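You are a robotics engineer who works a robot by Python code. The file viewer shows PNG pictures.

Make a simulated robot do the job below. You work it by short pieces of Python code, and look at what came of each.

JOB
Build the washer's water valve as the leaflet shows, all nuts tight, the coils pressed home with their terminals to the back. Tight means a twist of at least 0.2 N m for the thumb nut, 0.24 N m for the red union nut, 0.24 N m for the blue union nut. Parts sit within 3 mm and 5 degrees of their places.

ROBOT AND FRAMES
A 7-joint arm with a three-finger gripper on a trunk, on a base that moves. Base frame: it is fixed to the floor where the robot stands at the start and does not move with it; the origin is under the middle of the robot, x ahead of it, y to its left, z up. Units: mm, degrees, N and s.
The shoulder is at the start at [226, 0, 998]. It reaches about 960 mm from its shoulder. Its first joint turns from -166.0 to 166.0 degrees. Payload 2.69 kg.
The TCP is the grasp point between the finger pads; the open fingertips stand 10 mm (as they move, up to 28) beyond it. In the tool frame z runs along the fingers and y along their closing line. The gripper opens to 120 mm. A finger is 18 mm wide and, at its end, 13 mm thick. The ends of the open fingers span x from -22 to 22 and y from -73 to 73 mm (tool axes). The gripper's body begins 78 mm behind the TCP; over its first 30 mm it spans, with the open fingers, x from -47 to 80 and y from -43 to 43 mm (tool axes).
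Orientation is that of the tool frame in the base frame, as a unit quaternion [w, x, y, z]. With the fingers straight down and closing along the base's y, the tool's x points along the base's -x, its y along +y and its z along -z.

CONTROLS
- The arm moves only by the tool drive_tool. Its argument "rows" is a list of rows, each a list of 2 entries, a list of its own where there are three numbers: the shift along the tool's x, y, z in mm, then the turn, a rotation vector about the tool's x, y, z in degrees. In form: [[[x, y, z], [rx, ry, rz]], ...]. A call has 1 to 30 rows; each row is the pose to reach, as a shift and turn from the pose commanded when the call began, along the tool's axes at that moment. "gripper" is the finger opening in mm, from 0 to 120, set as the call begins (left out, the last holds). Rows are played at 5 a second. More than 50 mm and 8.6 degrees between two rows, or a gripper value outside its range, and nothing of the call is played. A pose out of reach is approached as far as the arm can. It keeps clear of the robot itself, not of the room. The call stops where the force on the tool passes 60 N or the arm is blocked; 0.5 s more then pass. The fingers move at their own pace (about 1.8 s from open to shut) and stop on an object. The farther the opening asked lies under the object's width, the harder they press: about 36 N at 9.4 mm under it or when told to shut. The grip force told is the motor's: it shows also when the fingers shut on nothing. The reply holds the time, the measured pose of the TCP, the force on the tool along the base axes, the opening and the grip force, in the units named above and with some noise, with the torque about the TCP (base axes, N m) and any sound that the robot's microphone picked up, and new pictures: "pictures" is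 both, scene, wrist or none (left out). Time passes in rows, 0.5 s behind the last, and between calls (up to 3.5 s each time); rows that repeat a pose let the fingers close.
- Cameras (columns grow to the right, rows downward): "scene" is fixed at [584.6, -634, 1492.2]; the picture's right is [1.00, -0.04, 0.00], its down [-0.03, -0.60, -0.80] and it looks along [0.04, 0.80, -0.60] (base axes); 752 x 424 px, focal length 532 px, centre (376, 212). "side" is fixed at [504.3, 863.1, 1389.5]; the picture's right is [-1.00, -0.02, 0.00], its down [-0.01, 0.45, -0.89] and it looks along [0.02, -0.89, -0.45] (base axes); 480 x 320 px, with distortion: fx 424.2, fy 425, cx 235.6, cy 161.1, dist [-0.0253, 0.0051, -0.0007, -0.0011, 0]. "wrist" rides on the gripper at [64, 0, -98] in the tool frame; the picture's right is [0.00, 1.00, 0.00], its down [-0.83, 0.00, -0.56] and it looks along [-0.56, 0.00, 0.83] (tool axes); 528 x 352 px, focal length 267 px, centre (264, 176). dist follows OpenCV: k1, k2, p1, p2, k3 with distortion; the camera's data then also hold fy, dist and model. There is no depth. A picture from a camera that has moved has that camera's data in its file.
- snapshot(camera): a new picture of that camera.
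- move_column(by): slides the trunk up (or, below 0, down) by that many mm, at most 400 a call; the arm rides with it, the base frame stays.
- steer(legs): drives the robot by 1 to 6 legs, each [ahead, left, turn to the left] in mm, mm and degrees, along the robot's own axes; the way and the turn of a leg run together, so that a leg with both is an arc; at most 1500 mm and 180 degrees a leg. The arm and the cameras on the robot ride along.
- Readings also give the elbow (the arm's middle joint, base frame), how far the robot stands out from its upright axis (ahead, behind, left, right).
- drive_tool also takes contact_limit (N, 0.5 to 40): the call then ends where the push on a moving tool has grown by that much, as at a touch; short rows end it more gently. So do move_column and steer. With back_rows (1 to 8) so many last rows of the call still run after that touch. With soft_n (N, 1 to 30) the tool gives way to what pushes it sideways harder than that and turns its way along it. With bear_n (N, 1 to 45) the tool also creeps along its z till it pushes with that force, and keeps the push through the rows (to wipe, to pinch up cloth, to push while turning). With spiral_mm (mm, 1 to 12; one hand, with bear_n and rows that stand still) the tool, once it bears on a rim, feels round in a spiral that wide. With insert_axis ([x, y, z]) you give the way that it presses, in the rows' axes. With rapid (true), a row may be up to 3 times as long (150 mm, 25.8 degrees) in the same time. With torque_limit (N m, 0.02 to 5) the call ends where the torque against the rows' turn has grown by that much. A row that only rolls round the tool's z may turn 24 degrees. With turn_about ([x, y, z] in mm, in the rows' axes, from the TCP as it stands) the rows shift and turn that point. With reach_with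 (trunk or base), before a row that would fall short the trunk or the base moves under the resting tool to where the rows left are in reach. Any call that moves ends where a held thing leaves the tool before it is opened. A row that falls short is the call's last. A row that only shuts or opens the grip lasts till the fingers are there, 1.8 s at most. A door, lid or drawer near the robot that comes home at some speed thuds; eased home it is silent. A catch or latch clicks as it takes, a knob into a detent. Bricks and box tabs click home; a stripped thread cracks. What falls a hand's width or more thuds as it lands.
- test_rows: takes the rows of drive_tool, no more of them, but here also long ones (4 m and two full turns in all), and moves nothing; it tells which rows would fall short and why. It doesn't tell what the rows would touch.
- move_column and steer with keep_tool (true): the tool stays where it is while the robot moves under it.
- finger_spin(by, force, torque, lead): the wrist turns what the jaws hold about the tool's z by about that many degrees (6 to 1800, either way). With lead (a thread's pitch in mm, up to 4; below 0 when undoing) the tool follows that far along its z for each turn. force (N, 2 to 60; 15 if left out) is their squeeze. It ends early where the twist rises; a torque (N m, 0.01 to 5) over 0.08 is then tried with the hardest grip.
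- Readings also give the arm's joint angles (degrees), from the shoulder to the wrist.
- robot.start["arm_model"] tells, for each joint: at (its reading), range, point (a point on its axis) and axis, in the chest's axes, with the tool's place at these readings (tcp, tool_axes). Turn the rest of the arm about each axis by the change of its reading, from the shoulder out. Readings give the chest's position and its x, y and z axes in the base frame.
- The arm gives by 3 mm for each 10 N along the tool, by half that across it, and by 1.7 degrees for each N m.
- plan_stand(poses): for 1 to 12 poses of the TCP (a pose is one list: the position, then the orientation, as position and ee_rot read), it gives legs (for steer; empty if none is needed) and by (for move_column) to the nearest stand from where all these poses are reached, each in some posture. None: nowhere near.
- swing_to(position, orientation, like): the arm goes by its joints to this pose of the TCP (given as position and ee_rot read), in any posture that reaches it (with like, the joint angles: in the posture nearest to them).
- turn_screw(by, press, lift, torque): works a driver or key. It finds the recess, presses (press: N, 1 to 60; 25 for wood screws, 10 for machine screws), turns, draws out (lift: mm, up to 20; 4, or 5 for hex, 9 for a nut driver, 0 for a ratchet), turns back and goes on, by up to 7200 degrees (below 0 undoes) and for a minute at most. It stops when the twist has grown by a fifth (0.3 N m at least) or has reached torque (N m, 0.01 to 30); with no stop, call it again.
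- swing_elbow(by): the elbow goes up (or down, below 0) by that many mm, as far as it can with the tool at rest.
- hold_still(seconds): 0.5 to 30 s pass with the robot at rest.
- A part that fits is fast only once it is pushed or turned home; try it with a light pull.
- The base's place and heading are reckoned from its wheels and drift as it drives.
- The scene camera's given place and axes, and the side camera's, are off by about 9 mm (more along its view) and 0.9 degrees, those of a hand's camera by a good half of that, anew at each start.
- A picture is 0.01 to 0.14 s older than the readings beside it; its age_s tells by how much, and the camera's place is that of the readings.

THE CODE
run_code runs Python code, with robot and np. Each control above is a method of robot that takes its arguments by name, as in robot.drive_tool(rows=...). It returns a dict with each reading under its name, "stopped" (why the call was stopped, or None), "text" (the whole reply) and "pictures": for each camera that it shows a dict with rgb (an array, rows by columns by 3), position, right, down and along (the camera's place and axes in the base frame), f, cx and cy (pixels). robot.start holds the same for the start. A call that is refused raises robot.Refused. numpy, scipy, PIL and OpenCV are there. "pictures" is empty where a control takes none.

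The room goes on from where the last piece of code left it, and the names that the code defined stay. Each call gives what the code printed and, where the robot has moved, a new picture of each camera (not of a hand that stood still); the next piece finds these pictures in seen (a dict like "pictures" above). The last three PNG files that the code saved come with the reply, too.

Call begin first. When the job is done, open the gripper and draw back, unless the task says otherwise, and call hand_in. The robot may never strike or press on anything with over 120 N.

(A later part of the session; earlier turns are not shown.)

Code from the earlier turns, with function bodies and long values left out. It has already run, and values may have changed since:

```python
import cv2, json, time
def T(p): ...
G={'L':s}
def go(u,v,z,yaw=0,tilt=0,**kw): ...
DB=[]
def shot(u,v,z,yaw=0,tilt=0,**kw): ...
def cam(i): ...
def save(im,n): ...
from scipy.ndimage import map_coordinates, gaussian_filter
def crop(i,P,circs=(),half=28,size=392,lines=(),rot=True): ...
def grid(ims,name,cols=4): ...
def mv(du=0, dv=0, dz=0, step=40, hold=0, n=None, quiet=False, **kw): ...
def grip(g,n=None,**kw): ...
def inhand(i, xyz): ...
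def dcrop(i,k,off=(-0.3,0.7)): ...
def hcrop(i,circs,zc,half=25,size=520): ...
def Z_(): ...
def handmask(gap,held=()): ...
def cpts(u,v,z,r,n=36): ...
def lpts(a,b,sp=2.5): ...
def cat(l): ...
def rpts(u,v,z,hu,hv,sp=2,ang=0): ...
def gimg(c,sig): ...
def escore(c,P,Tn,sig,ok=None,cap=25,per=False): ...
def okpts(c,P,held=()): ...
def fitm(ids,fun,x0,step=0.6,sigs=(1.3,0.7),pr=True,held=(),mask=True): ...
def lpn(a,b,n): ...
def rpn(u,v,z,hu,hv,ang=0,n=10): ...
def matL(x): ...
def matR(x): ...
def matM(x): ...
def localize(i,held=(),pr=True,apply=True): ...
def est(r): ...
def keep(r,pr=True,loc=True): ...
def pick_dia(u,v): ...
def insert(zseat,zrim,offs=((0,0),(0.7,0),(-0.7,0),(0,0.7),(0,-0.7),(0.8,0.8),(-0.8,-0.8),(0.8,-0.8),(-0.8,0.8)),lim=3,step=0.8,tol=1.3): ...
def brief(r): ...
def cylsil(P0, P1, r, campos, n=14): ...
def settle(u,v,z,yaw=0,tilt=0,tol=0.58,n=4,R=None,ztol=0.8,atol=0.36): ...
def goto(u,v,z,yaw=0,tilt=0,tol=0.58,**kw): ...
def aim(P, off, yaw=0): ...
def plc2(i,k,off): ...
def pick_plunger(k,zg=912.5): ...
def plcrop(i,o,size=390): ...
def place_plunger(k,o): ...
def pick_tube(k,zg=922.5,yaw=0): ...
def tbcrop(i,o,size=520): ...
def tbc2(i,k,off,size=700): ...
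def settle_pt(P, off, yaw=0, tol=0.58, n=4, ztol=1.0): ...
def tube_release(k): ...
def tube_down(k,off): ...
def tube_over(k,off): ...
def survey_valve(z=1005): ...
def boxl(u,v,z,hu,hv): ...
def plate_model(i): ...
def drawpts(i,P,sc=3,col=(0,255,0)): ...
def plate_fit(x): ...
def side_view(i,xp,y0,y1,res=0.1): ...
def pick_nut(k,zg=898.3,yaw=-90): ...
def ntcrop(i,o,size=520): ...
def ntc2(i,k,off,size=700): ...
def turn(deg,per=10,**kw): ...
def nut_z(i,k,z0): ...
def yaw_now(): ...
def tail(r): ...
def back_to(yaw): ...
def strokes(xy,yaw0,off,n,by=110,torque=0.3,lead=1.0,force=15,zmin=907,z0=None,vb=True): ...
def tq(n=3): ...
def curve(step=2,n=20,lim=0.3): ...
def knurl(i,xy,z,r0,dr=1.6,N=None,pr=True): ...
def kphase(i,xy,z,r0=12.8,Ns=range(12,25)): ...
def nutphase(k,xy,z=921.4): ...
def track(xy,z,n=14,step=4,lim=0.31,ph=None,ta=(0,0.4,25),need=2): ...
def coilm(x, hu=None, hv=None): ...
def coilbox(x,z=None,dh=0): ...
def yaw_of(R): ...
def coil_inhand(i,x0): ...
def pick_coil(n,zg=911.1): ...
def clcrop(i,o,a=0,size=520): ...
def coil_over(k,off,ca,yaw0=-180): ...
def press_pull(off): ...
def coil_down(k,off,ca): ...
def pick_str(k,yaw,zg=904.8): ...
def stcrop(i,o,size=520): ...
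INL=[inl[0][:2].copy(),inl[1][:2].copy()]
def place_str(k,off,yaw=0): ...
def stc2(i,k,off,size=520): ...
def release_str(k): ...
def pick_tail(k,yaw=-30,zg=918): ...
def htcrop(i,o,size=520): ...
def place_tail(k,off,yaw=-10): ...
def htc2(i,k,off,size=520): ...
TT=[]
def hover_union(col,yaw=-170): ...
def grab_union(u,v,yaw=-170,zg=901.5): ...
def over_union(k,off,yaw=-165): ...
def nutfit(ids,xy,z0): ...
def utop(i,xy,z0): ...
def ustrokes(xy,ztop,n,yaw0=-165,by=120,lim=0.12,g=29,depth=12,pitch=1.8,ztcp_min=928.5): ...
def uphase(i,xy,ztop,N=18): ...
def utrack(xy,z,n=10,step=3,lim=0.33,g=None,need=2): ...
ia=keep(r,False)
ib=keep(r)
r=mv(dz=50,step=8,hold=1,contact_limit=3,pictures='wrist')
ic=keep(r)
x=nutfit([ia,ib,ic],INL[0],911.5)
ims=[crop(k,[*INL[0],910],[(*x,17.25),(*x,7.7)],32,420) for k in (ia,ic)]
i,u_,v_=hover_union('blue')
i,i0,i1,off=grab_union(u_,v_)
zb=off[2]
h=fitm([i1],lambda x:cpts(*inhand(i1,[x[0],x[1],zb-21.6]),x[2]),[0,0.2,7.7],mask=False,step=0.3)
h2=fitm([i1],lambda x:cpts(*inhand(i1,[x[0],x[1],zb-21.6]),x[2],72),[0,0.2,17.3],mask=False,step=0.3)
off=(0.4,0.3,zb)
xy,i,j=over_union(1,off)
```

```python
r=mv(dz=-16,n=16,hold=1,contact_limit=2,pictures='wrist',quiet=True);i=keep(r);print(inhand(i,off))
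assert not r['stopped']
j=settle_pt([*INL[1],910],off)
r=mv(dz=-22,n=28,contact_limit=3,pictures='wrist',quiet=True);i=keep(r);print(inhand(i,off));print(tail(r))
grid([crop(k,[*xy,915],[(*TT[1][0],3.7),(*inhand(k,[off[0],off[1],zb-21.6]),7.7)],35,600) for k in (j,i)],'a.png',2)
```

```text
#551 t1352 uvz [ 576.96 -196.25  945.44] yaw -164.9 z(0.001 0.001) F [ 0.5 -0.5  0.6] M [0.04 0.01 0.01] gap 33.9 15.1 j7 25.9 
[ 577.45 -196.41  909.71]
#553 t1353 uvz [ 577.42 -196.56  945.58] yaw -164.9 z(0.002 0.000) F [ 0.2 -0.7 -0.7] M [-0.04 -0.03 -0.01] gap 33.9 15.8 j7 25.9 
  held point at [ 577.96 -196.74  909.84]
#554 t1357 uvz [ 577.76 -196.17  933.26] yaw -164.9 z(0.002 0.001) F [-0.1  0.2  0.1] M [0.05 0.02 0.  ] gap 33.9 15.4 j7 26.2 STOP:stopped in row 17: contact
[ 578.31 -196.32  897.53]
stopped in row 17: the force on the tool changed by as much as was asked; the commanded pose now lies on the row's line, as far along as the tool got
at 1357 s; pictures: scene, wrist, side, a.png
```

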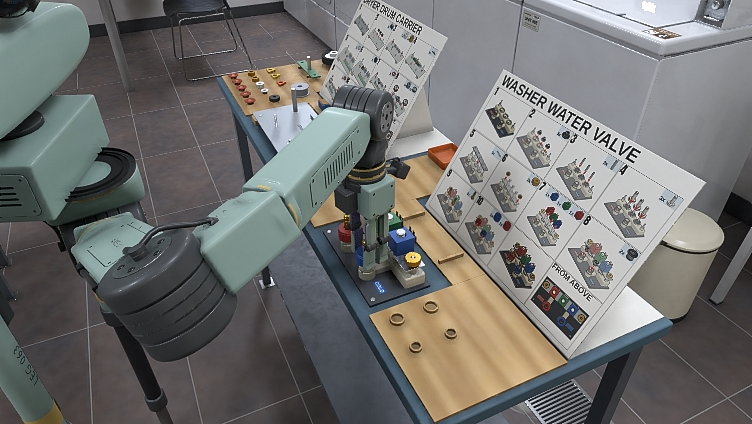

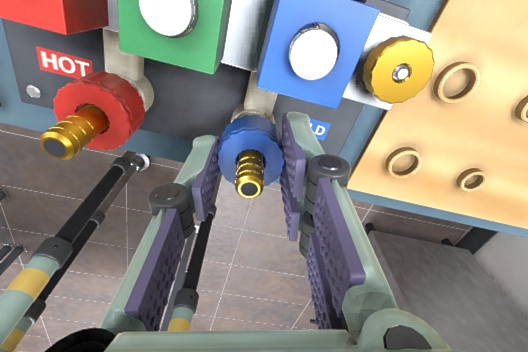

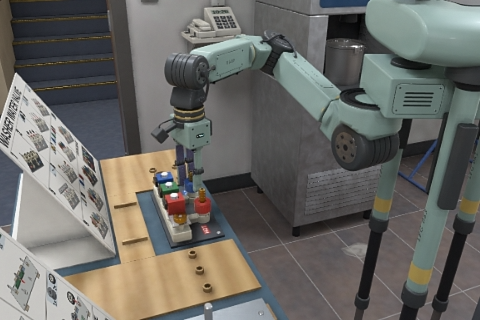

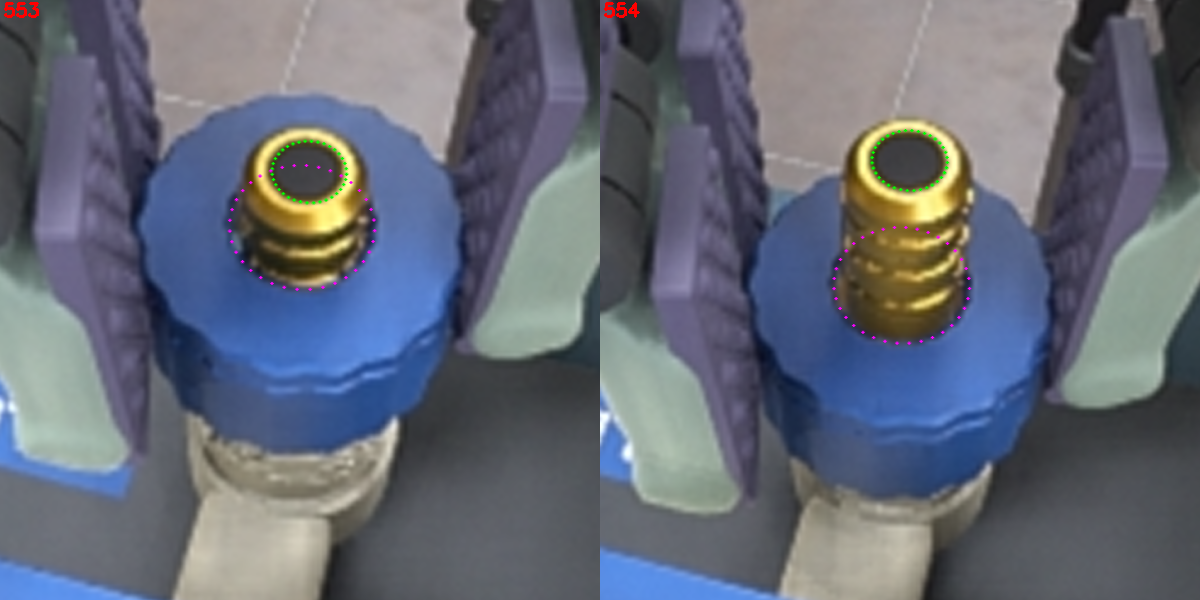

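```python
r=turn(110,10,bear_n=4,torque_limit=0.15,turn_about=list(off),pictures='wrist');i=keep(r);print(inhand(i,off));print(tail(r))
assert not r['stopped']
mv(dz=1,quiet=True)
r=grip(41,3,pictures='wrist');G['held']=();ia=keep(r,False)
r,zt=ustrokes(INL[1],917.8,5)
```

```text
#555 t1360 uvz [ 578.4  -196.23  932.57] yaw 85.1 z(0.002 0.002) F [ 1.  -0.8  2.6] M [0.04 0.06 0.04] gap 33.9 15.6 j7 128.8 
[ 578.14 -196.54  896.84]

t1361 uvz [ 578.27 -195.92  932.33] yaw 85.1 z(0.002 0.001) F [ 0.3 -0.6  0.2] M [-0.02  0.02  0.02] gap 41.3 0.0 j7 130.4 
0 #558 top 918.2 tcp [ 578.2 -196.3  934.7] turned 120 F0 [-0.2  1.3  0.5] F [ 0.1  0.3 -2.6] M -0.06 gap 33.9 14.7 elb [413.0, -276.2, 1149.2] 
1 #560 top 917.5 tcp [ 578.1 -196.6  934.1] turned 120 F0 [-1.   0.6  0.2] F [ 1.7  3.4 -0.5] M 0.06 gap 34.0 14.3 elb [421.1, -279.2, 1131.1] 
2 #561 top 916.8 tcp [ 578.4 -196.5  934.2] turned 120 F0 [-0.9  1.5  1.1] F [ 0.4 -1.   1.3] M 0.0 gap 34.1 14.0 elb [418.0, -277.2, 1141.3] 
3 #565 top 915.8 tcp [ 578.  -196.1  932.4] turned 120 F0 [0.  0.9 0.1] F [ 3.4  2.5 -1.3] M 0.03 gap 34.0 14.4 elb [410.4, -273.9, 1148.3] 
4 #567 top 915.2 tcp [ 578.3 -197.   930.4] turned 120 F0 [-0.2 -0.6 -0.3] F [-1.3 -3.3 -0.1] M 0.04 gap 34.1 17.0 elb [420.7, -274.3, 1131.8]
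at 1399 s; pictures: scene, wrist, side
```

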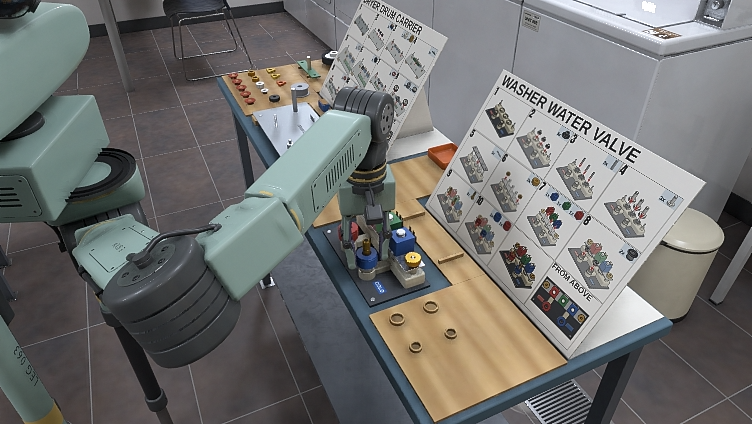

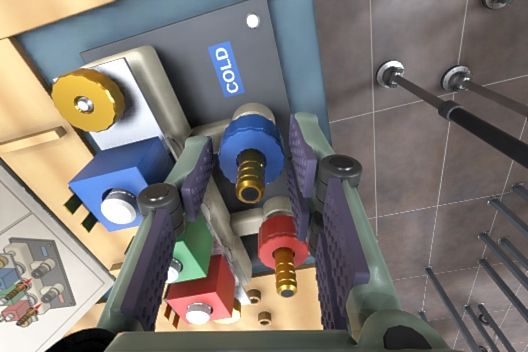

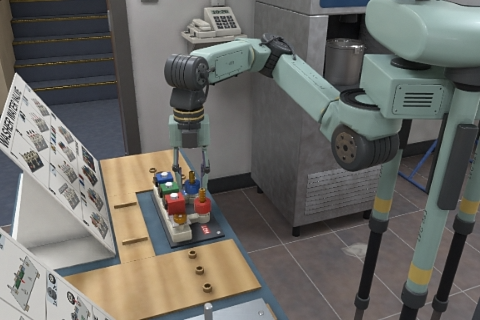

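```python
r,zt=ustrokes(INL[1],zt,7)
```

```text
0 #569 top 914.5 tcp [ 578.5 -196.6  930.8] turned 120 F0 [-0.5 -0.8 -0.3] F [-1.8 -1.6 -2.3] M 0.0 gap 34.0 13.7 elb [415.5, -276.2, 1139.8] 
1 #572 top 913.9 tcp [ 578.  -196.7  929.5] turned 120 F0 [-0.6  0.1 -0.2] F [-1.2 -1.9  0.4] M 0.0 gap 34.0 13.7 elb [412.9, -274.3, 1145.4] 
2 #573 top 913.2 tcp [ 578.5 -196.9  929.3] turned 113 F0 [-0.2  2.8 -0.4] F [-0.6 -0.3 -0.4] M -0.05 gap 33.9 14.5 elb [418.5, -273.1, 1133.4] stopped in row 12: the torque grew by the amount asked; the commanded pose is now the measured one
at 1422 s; pictures: scene, wrist, side
```

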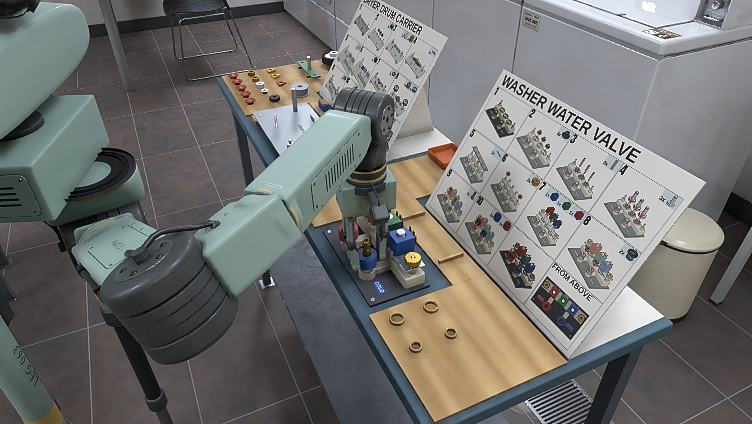

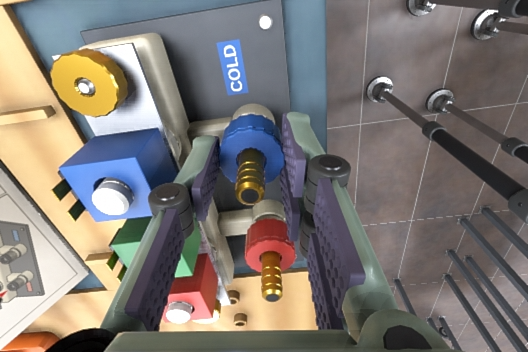

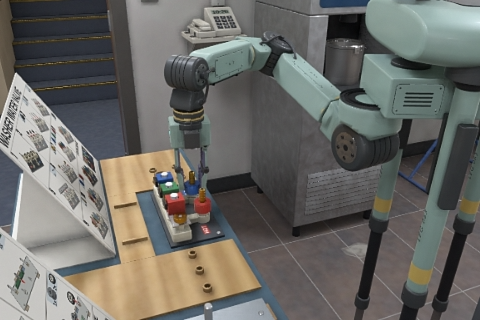

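```python
def uphase(i,xy,ztop,N=18):
    c=cam(i);cp=T(c['position']);a0=np.degrees(np.arctan2(cp[1]-xy[1],cp[0]-xy[0]))
    im=knurl(i,xy,ztop-21.6,17.2,dr=2.4);g=((im[...,0]-im[...,1]) if xy[1]>-150 else (im[...,2]-im[...,0])).mean(1)
    a=np.arange(360);d=(a-a0+180)%360-180;w=np.where(abs(d)<55,np.cos(d/55*np.pi/2)**2,0)
    g=g-gaussian_filter(g,8,mode='wrap')
    F=(w*g*np.exp(1j*N*np.radians(a))).sum()/np.sqrt((w*g*g).sum()*w.sum())
    return round(float(np.degrees(np.angle(F))/N),1),round(float(abs(F)),2)
grip(41,2);r=back_to(-168)
j=settle_pt([*INL[1],928.5-22],(0,0.2,22),ztol=0.9);print(utop(j,INL[1],912.3))
utrack(INL[1],912.1,n=22,step=2.5,lim=0.33,g=24,need=3)
```

```text
t1422 uvz [ 578.31 -196.57  929.7 ] yaw 81.8 z(0.004 0.002) F [-0.5 -0.  -0.3] M [-0.01 -0.03 -0.02] gap 41.1 0.1 j7 139.6 
#577 t1426 uvz [ 578.12 -196.17  928.41] yaw -167.8 z(0.004 0.002) F [0.3 0.6 0.4] M [0.   0.01 0.05] gap 41.1 0.0 j7 31.8 
  held point at [ 578.25 -196.32  906.41]
912.4375
t1428 uvz [ 577.86 -195.87  928.58] yaw -167.7 z(0.004 0.003) F [ 0.2 -0.4  0.5] M [0.01 0.02 0.02] gap 34.1 31.4 j7 31.7 
#578 t1428 uvz [ 578.24 -196.19  928.4 ] yaw -167.8 z(0.004 0.003) F [ 0.3 -0.9 -0.4] M [ 0.03 -0.    0.  ] gap 34.1 31.0 j7 31.7 
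phase (3.1, 0.63)
#579 hand 2.2 nut phase 0.2 (0.65) M 0.12 F [-0.1 -0.2  0.3] gap 34.1 31.3
#580 hand 4.7 nut phase -3.5 (0.65) M 0.11 F [0.3 0.1 0.4] gap 34.1 31.2
#581 hand 7.3 nut phase -5.3 (0.67) M 0.14 F [-2.7  0.7  0.4] gap 34.1 30.4
#582 hand 9.6 nut phase -7.1 (0.67) M 0.13 F [-2.6  1.2 -0.2] gap 34.1 31.0
#583 hand 12.1 nut phase 9.9 (0.66) M 0.16 F [-1.3  0.7  0. ] gap 34.1 31.1
#584 hand 14.4 nut phase 7.8 (0.65) M 0.19 F [-4.  -1.1  0.1] gap 34.1 30.3
#585 hand 17.3 nut phase 5.9 (0.66) M 0.14 F [-3.5 -0.4  0.6] gap 34.1 31.0
#586 hand 19.6 nut phase 4.2 (0.63) M 0.21 F [-1.4 -2.1  0.7] gap 34.1 30.8
#587 hand 22.0 nut phase 1.7 (0.59) M 0.25 F [-3.  -2.5  0. ] gap 34.1 30.6
#588 hand 24.5 nut phase -0.6 (0.60) M 0.16 F [-3.  -3.  -0.1] gap 34.1 31.3
#589 hand 27.2 nut phase -3.1 (0.59) M 0.16 F [-0.6 -1.4  0.3] gap 34.1 31.0
#590 hand 29.2 nut phase -5.9 (0.54) M 0.29 F [-0.7 -2.9  0.6] gap 34.1 31.0
#591 hand 32.0 nut phase -8.9 (0.59) M 0.22 F [-0.6 -2.3  0.1] gap 34.1 31.3
#592 hand 34.1 nut phase 8.8 (0.63) M 0.28 F [-0.6 -2.3  0.8] gap 34.1 30.5
#593 hand 36.8 nut phase 6.6 (0.63) M 0.31 F [-1.8 -3.  -0.3] gap 34.1 31.3
#594 hand 39.3 nut phase 4.2 (0.66) M 0.27 F [-2.  -1.8  0.3] gap 34.1 31.1
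#595 hand 41.8 nut phase 2.0 (0.66) M 0.29 F [-1.6 -3.3 -0.1] gap 34.1 30.8
#596 hand 44.2 nut phase -0.3 (0.67) M 0.29 F [-1.6 -2.3  0.8] gap 34.1 30.4
#597 hand 47.0 nut phase -2.5 (0.66) M 0.3 F [-1.8 -3.2  0.4] gap 34.1 31.0
#598 hand 49.5 nut phase -5.2 (0.67) M 0.34 F [-0.8 -0.3 -0.3] gap 34.1 30.5
#599 hand 51.8 nut phase -7.2 (0.67) M 0.4 F [-1.4 -3.6  0.1] gap 34.1 30.7
#600 hand 54.5 nut phase -9.3 (0.68) M 0.39 F [-0.6 -2.7 -0.8] gap 34.1 31.0
at 1438 s; pictures: scene, wrist, side
```

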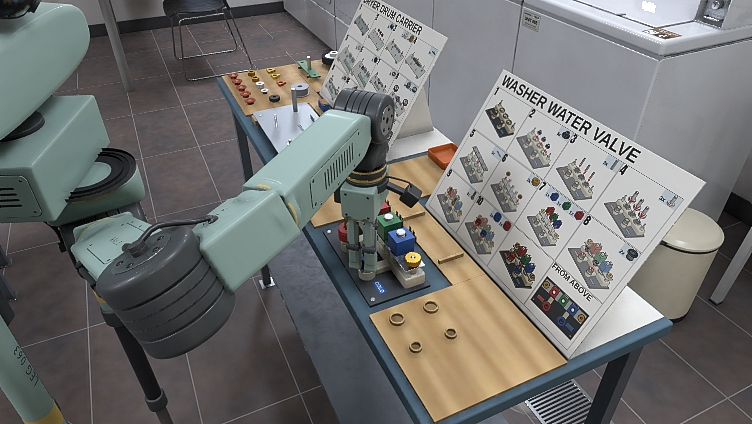

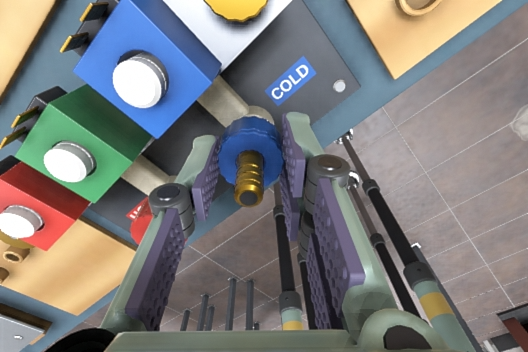

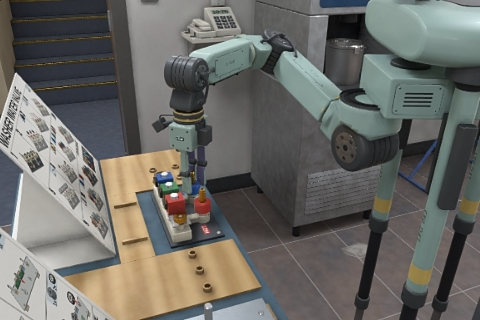

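```python
r=grip(42,3,pictures='wrist');ia=keep(r,False);print(uphase(ia,INL[1],911.9))
r=back_to(-180)
r=mv(dz=50,step=8,hold=1,contact_limit=3,pictures='wrist');ic=keep(r)
assert not r['stopped']
mv(dz=22,quiet=True);grip(100,6)
ids=[]
for (u,v,z,y) in [(600,-156,1000,-260),(600,-156,1000,-180),(600,-156,1000,-90),(600,-156,1000,0)]:
    ids.append(shot(u,v,z,y))
UF=[]
for k in (0,1):
    x=nutfit(ids,INL[k],911.7);t_=fitm(ids,lambda x:cpts(x[0],x[1],x[2],3.7),[*INL[k],942]);UF.append((x,t_))
grid([crop(k,[*INL[m],915],[(*UF[m][0],17.25),(*UF[m][1],3.7)],38,330) for m in (0,1) for k in ids],'a.png',4)
grid([crop(k,[615,-156,915],[],120,640) for k in ids],'b.png',2)
```

```text
t1439 uvz [ 579.06 -196.44  928.95] yaw 136.9 z(0.003 -0.002) F [-0.8  0.4  0.4] M [-0.01 -0.03  0.01] gap 41.9 0.0 j7 84.0 
(9.4, 0.66)
t1442 uvz [ 578.62 -195.62  978.18] yaw -179.7 z(0.003 0.003) F [ 0.4 -0.7 -0.4] M [ 0.04 -0.01  0.02] gap 41.9 0.1 j7 42.4 
#602 t1442 uvz [ 578.54 -195.91  978.99] yaw -179.8 z(0.003 0.003) F [ 0.4 -0.7 -0.4] M [ 0.04 -0.01  0.02] gap 41.9 0.1 j7 42.4 
t1445 uvz [ 579.16 -194.62  999.32] yaw -179.7 z(0.003 0.003) F [ 0.6 -0.7  0.5] M [-0.03  0.   -0.04] gap 99.7 0.1 j7 42.0 
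#603 t1448 uvz [ 599.57 -158.29 1002.19] yaw 100.0 z(-0.002 -0.000) F [-0.3 -1.   0.2] M [-0.02 -0.    0.01] gap 99.7 0.0 j7 125.3 
#604 t1451 uvz [ 600.17 -154.44  999.29] yaw -179.8 z(0.006 -0.002) F [ 0.3  0.1 -0.6] M [-0.04 -0.04 -0.04] gap 99.7 0.1 j7 48.8 
#605 t1454 uvz [ 600.2  -157.42  998.82] yaw -90.1 z(-0.001 0.005) F [0.8 0.  0.1] M [-0.01  0.01 -0.02] gap 99.7 0.1 j7 -42.1 
#606 t1457 uvz [ 599.86 -155.33 1001.  ] yaw -0.1 z(-0.004 -0.003) F [ 0.2 -0.4  0.6] M [ 0.03 -0.    0.  ] gap 99.7 0.0 j7 -130.8 
fit [ 578.28 -116.46  911.65] score 0.83 pts 288
fit [ 578.02 -116.66  941.46] score 0.99 pts 144
fit [ 578.08 -196.53  911.2 ] score 0.85 pts 288
fit [ 577.98 -196.55  941.31] score 1.25 pts 144
at 1457 s; pictures: scene, wrist, side, a.png, b.png
```

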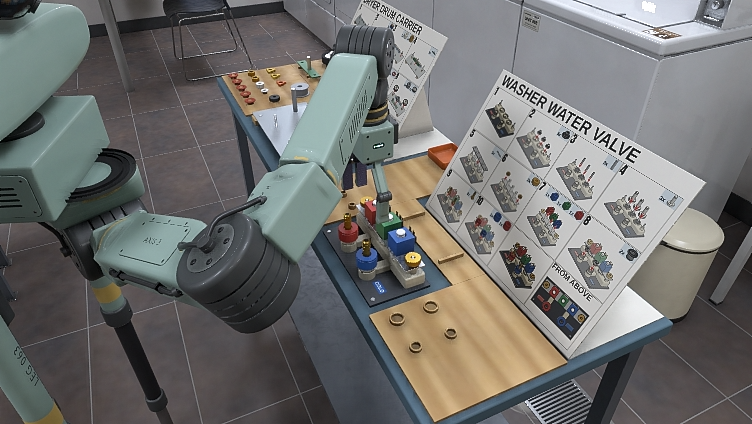

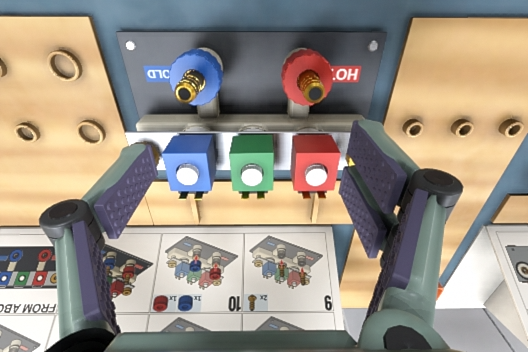

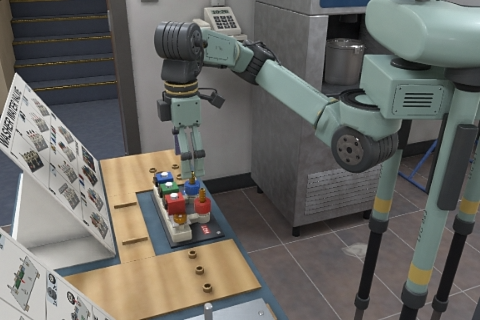

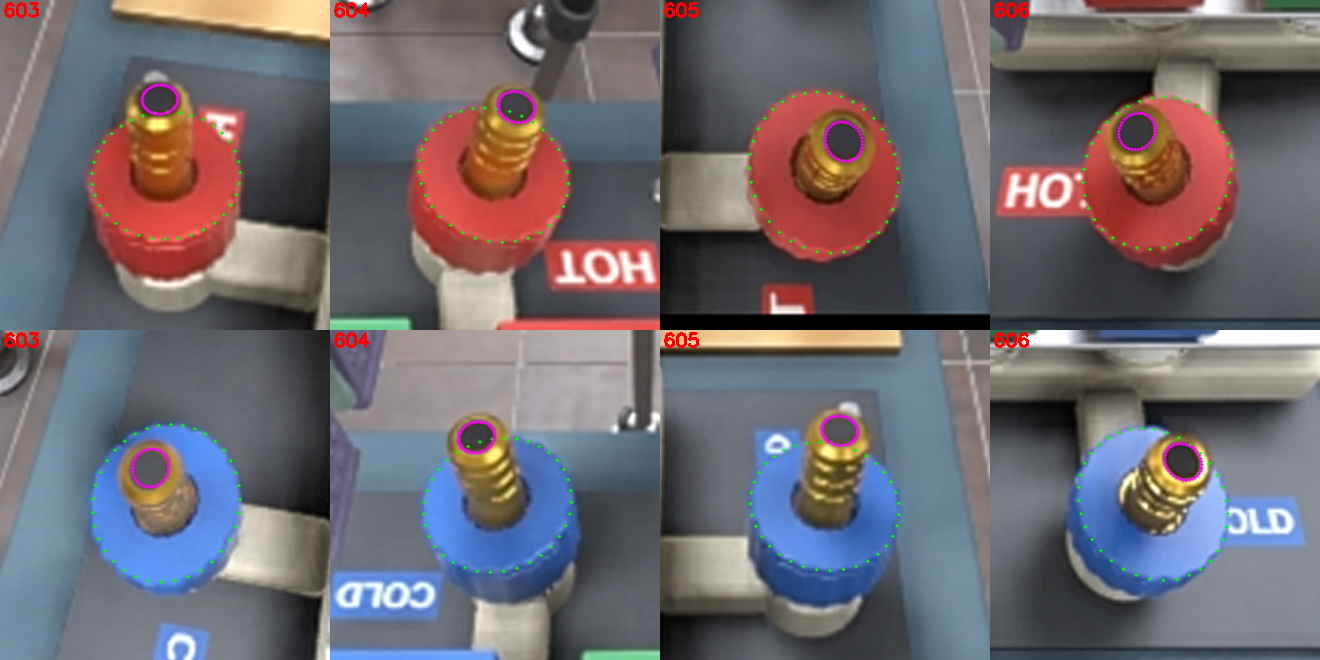

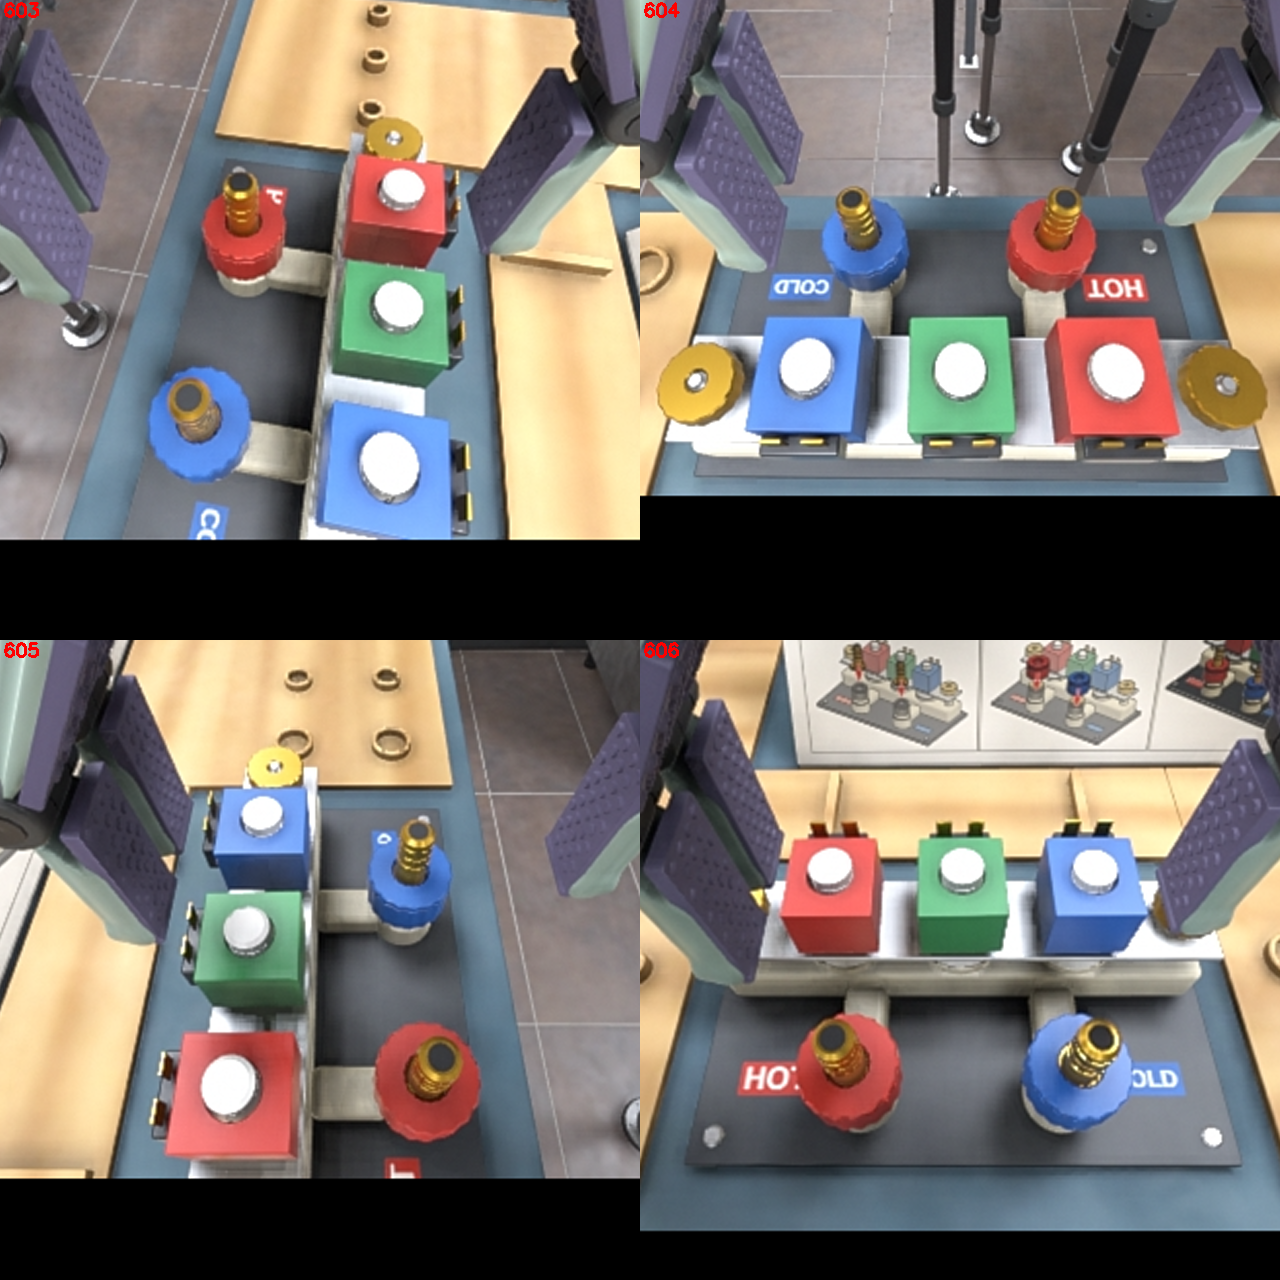

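```python
mv(dz=60,quiet=True)
i=shot(610,-300,1060,-10)
im1=cv2.resize(DB[i]['rgb'][::-1,::-1],None,fx=2.4,fy=2.4,interpolation=cv2.INTER_CUBIC);save(im1,'a.png')
r=go(500,-156,1130,-10,hold=2,gripper=120,pictures='both');i=keep(r,loc=False)
sc=r['pictures']['scene']['rgb'][150:370,300:640]
save(cv2.resize(sc,None,fx=3.5,fy=3.5,interpolation=cv2.INTER_CUBIC),'b.png')
print(r['text'])
```

```text
#607 t1459 uvz [ 612.51 -299.66 1063.33] yaw -9.7 z(-0.003 0.000) F [ 0.   0.3 -0.5] M [-0.03  0.06 -0.01] gap 99.7 0.0 j7 -146.9 
t1460 uvz [ 496.71 -158.03 1126.59] yaw -10.1 z(0.002 -0.003) F [-0.1  1.   0.1] M [-0.01  0.01 -0.03] gap 119.6 0.0 j7 -123.0 
#608 t1460 uvz [ 496.71 -158.03 1126.59] yaw -10.1 z(0.002 -0.003) F [-0.1  1.   0.1] M [-0.01  0.01 -0.03] gap 119.6 0.0 j7 -123.0 
clock: 1460.5
position: [519.6, 34.4, 1126.6]
ee_rot: [0.002, -0.098, 0.995, -0.002]
contact_force: [-0.5, 0.9, 0.1]
mean force: [-0.95, 0.62, -0.22]
moment: [-0.01, 0.01, -0.03]
finger_gap: 119.6
grip_force: 0.0
joint angles: [64.4, 120.4, -46.8, 110.9, -42.8, 111.8, -123.0]
elbow: [378.4, -255.4, 1205.8]
joints allow a turn about the tool's z of: [10.0, -50.0]
trunk travel left (down, up): [-580.0, 33.0]
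robot x, y, heading: [0.6, -0.2, 0.0]
stands out: [569.0, 306.0, 306.0, 324.0]
chest position: [126.8, 0.8, 1001.4]
chest axes: [[1.0, 0.0, -0.0002], [0.0, 1.0, 0.0002], [0.0002, -0.0002, 1.0]]
at 1460 s; pictures: scene, wrist, side, a.png, b.png
```

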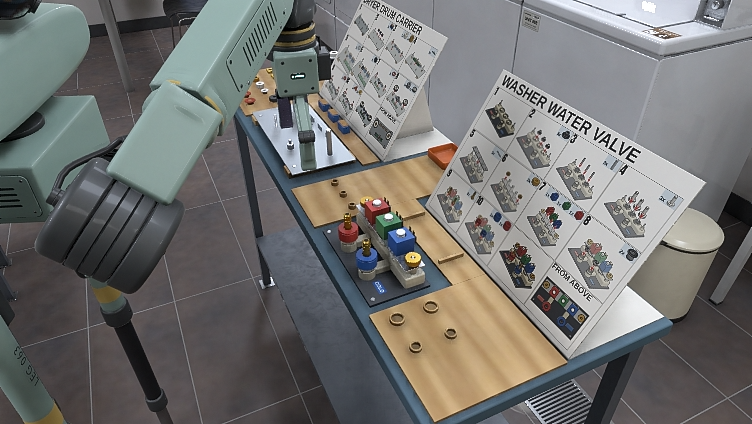

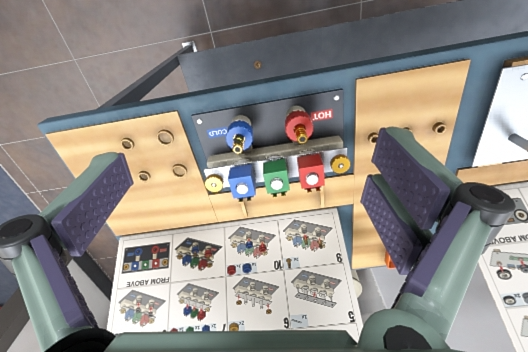

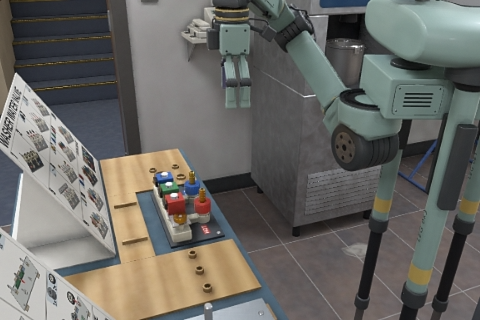

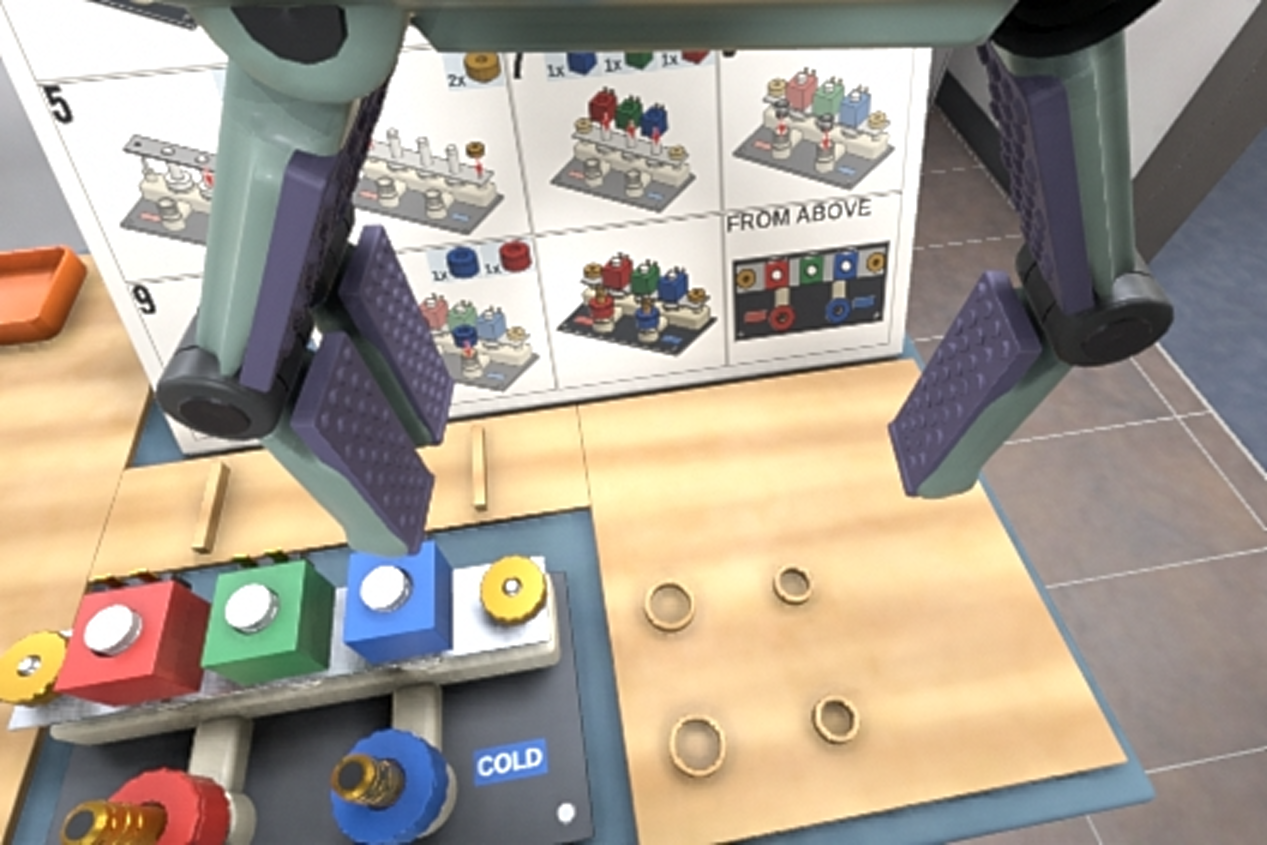

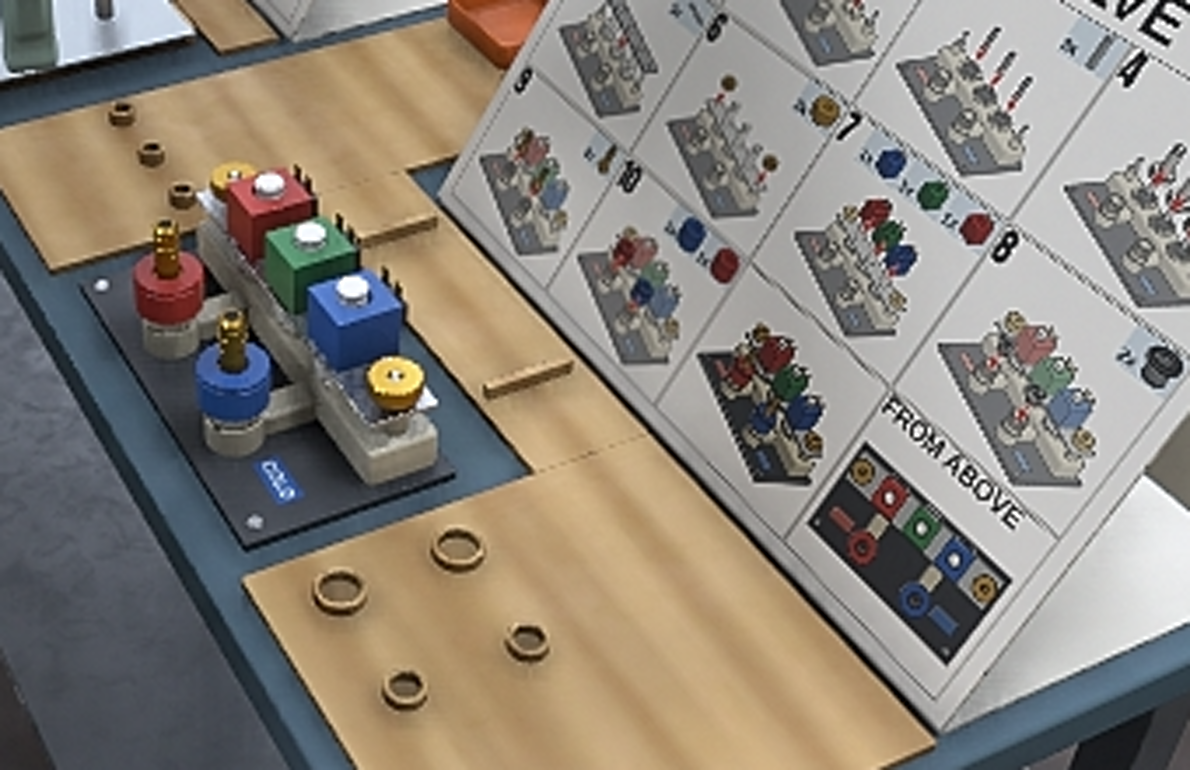

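```python
c=cam(608)
px=np.array([257.5,64.5])
d=c['along']+c['right']*(px[0]-c['cx'])/c['f']+c['down']*(px[1]-c['cy'])/c['f'];d/=np.linalg.norm(d)
print(T(c['position']),T(d))
for z in (100,200,300,400): print(z,T(c['position']+d*(z-c['position'][2])/d[2]))
def zoom(rgb,p,h=30,s=300):
    A=np.array([[s/(2*h),0,s/2-s/(2*h)*p[0]],[0,s/(2*h),s/2-s/(2*h)*p[1]]]);return cv2.warpAffine(rgb,A,(s,s),flags=cv2.INTER_CUBIC)
ims=[zoom(c['rgb'],px,15),zoom(seen['wrist']['rgb'],px,15) if 'wrist' in seen else zoom(c['rgb'],px,40)]
grid(ims,'a.png',2)
st=robot.start['pictures'];print(st.keys())
save(np.vstack([np.pad(st[k]['rgb'],((0,0),(0,752-st[k]['rgb'].shape[1]),(0,0))) for k in st]),'b.png')
save(cv2.resize(c['rgb'],None,fx=2.2,fy=2.2,interpolation=cv2.INTER_CUBIC),'c.png')
```

```text
[ 426.29 -139.63 1230.25] [ 0.2  -0.05 -0.98]
100 [ 658.22 -193.15  100.  ]
200 [ 637.7  -188.41  200.  ]
300 [ 617.18 -183.68  300.  ]
400 [ 596.66 -178.94  400.  ]
dict_keys(['scene', 'wrist', 'side'])
at 1460 s; pictures: a.png, b.png, c.png
```

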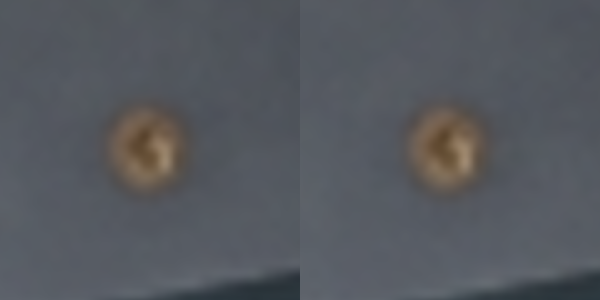

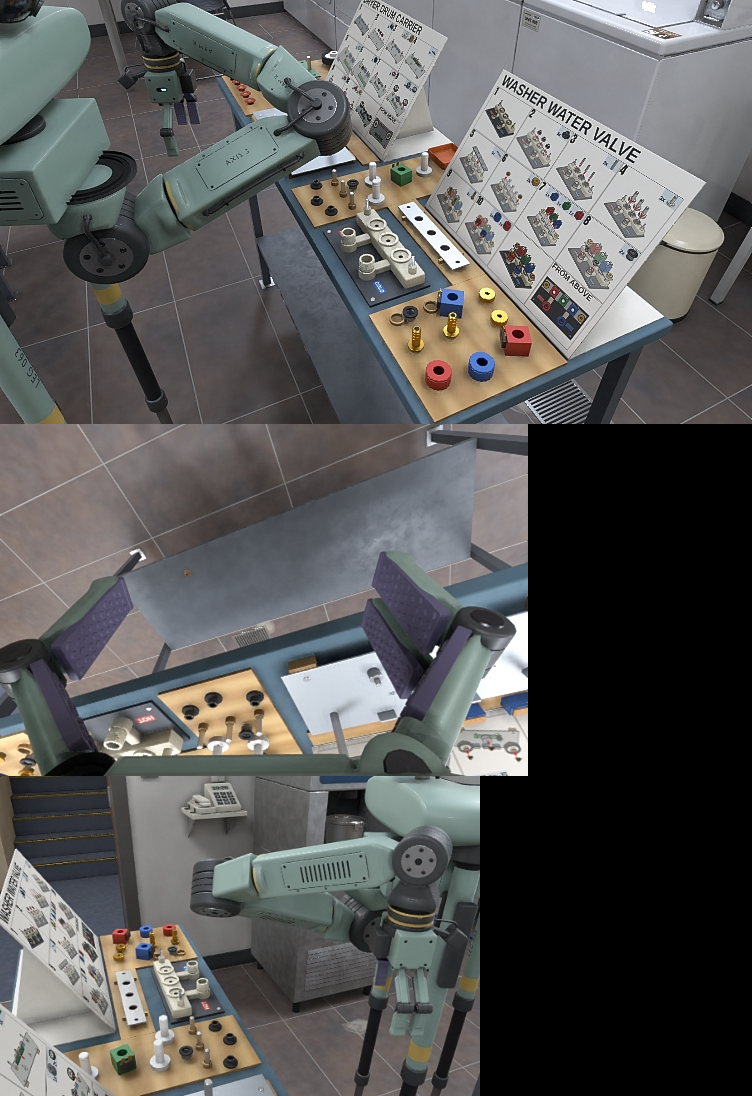

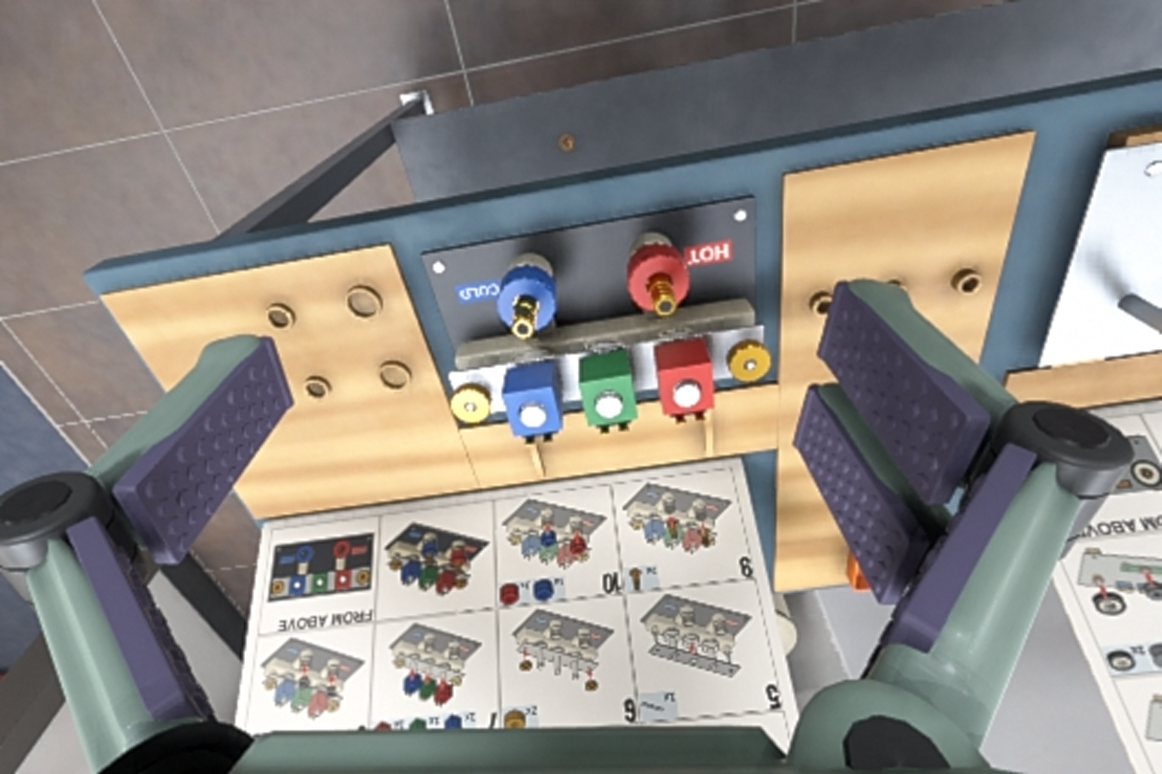

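Request:
hand_in()

```text
Handed in.
```

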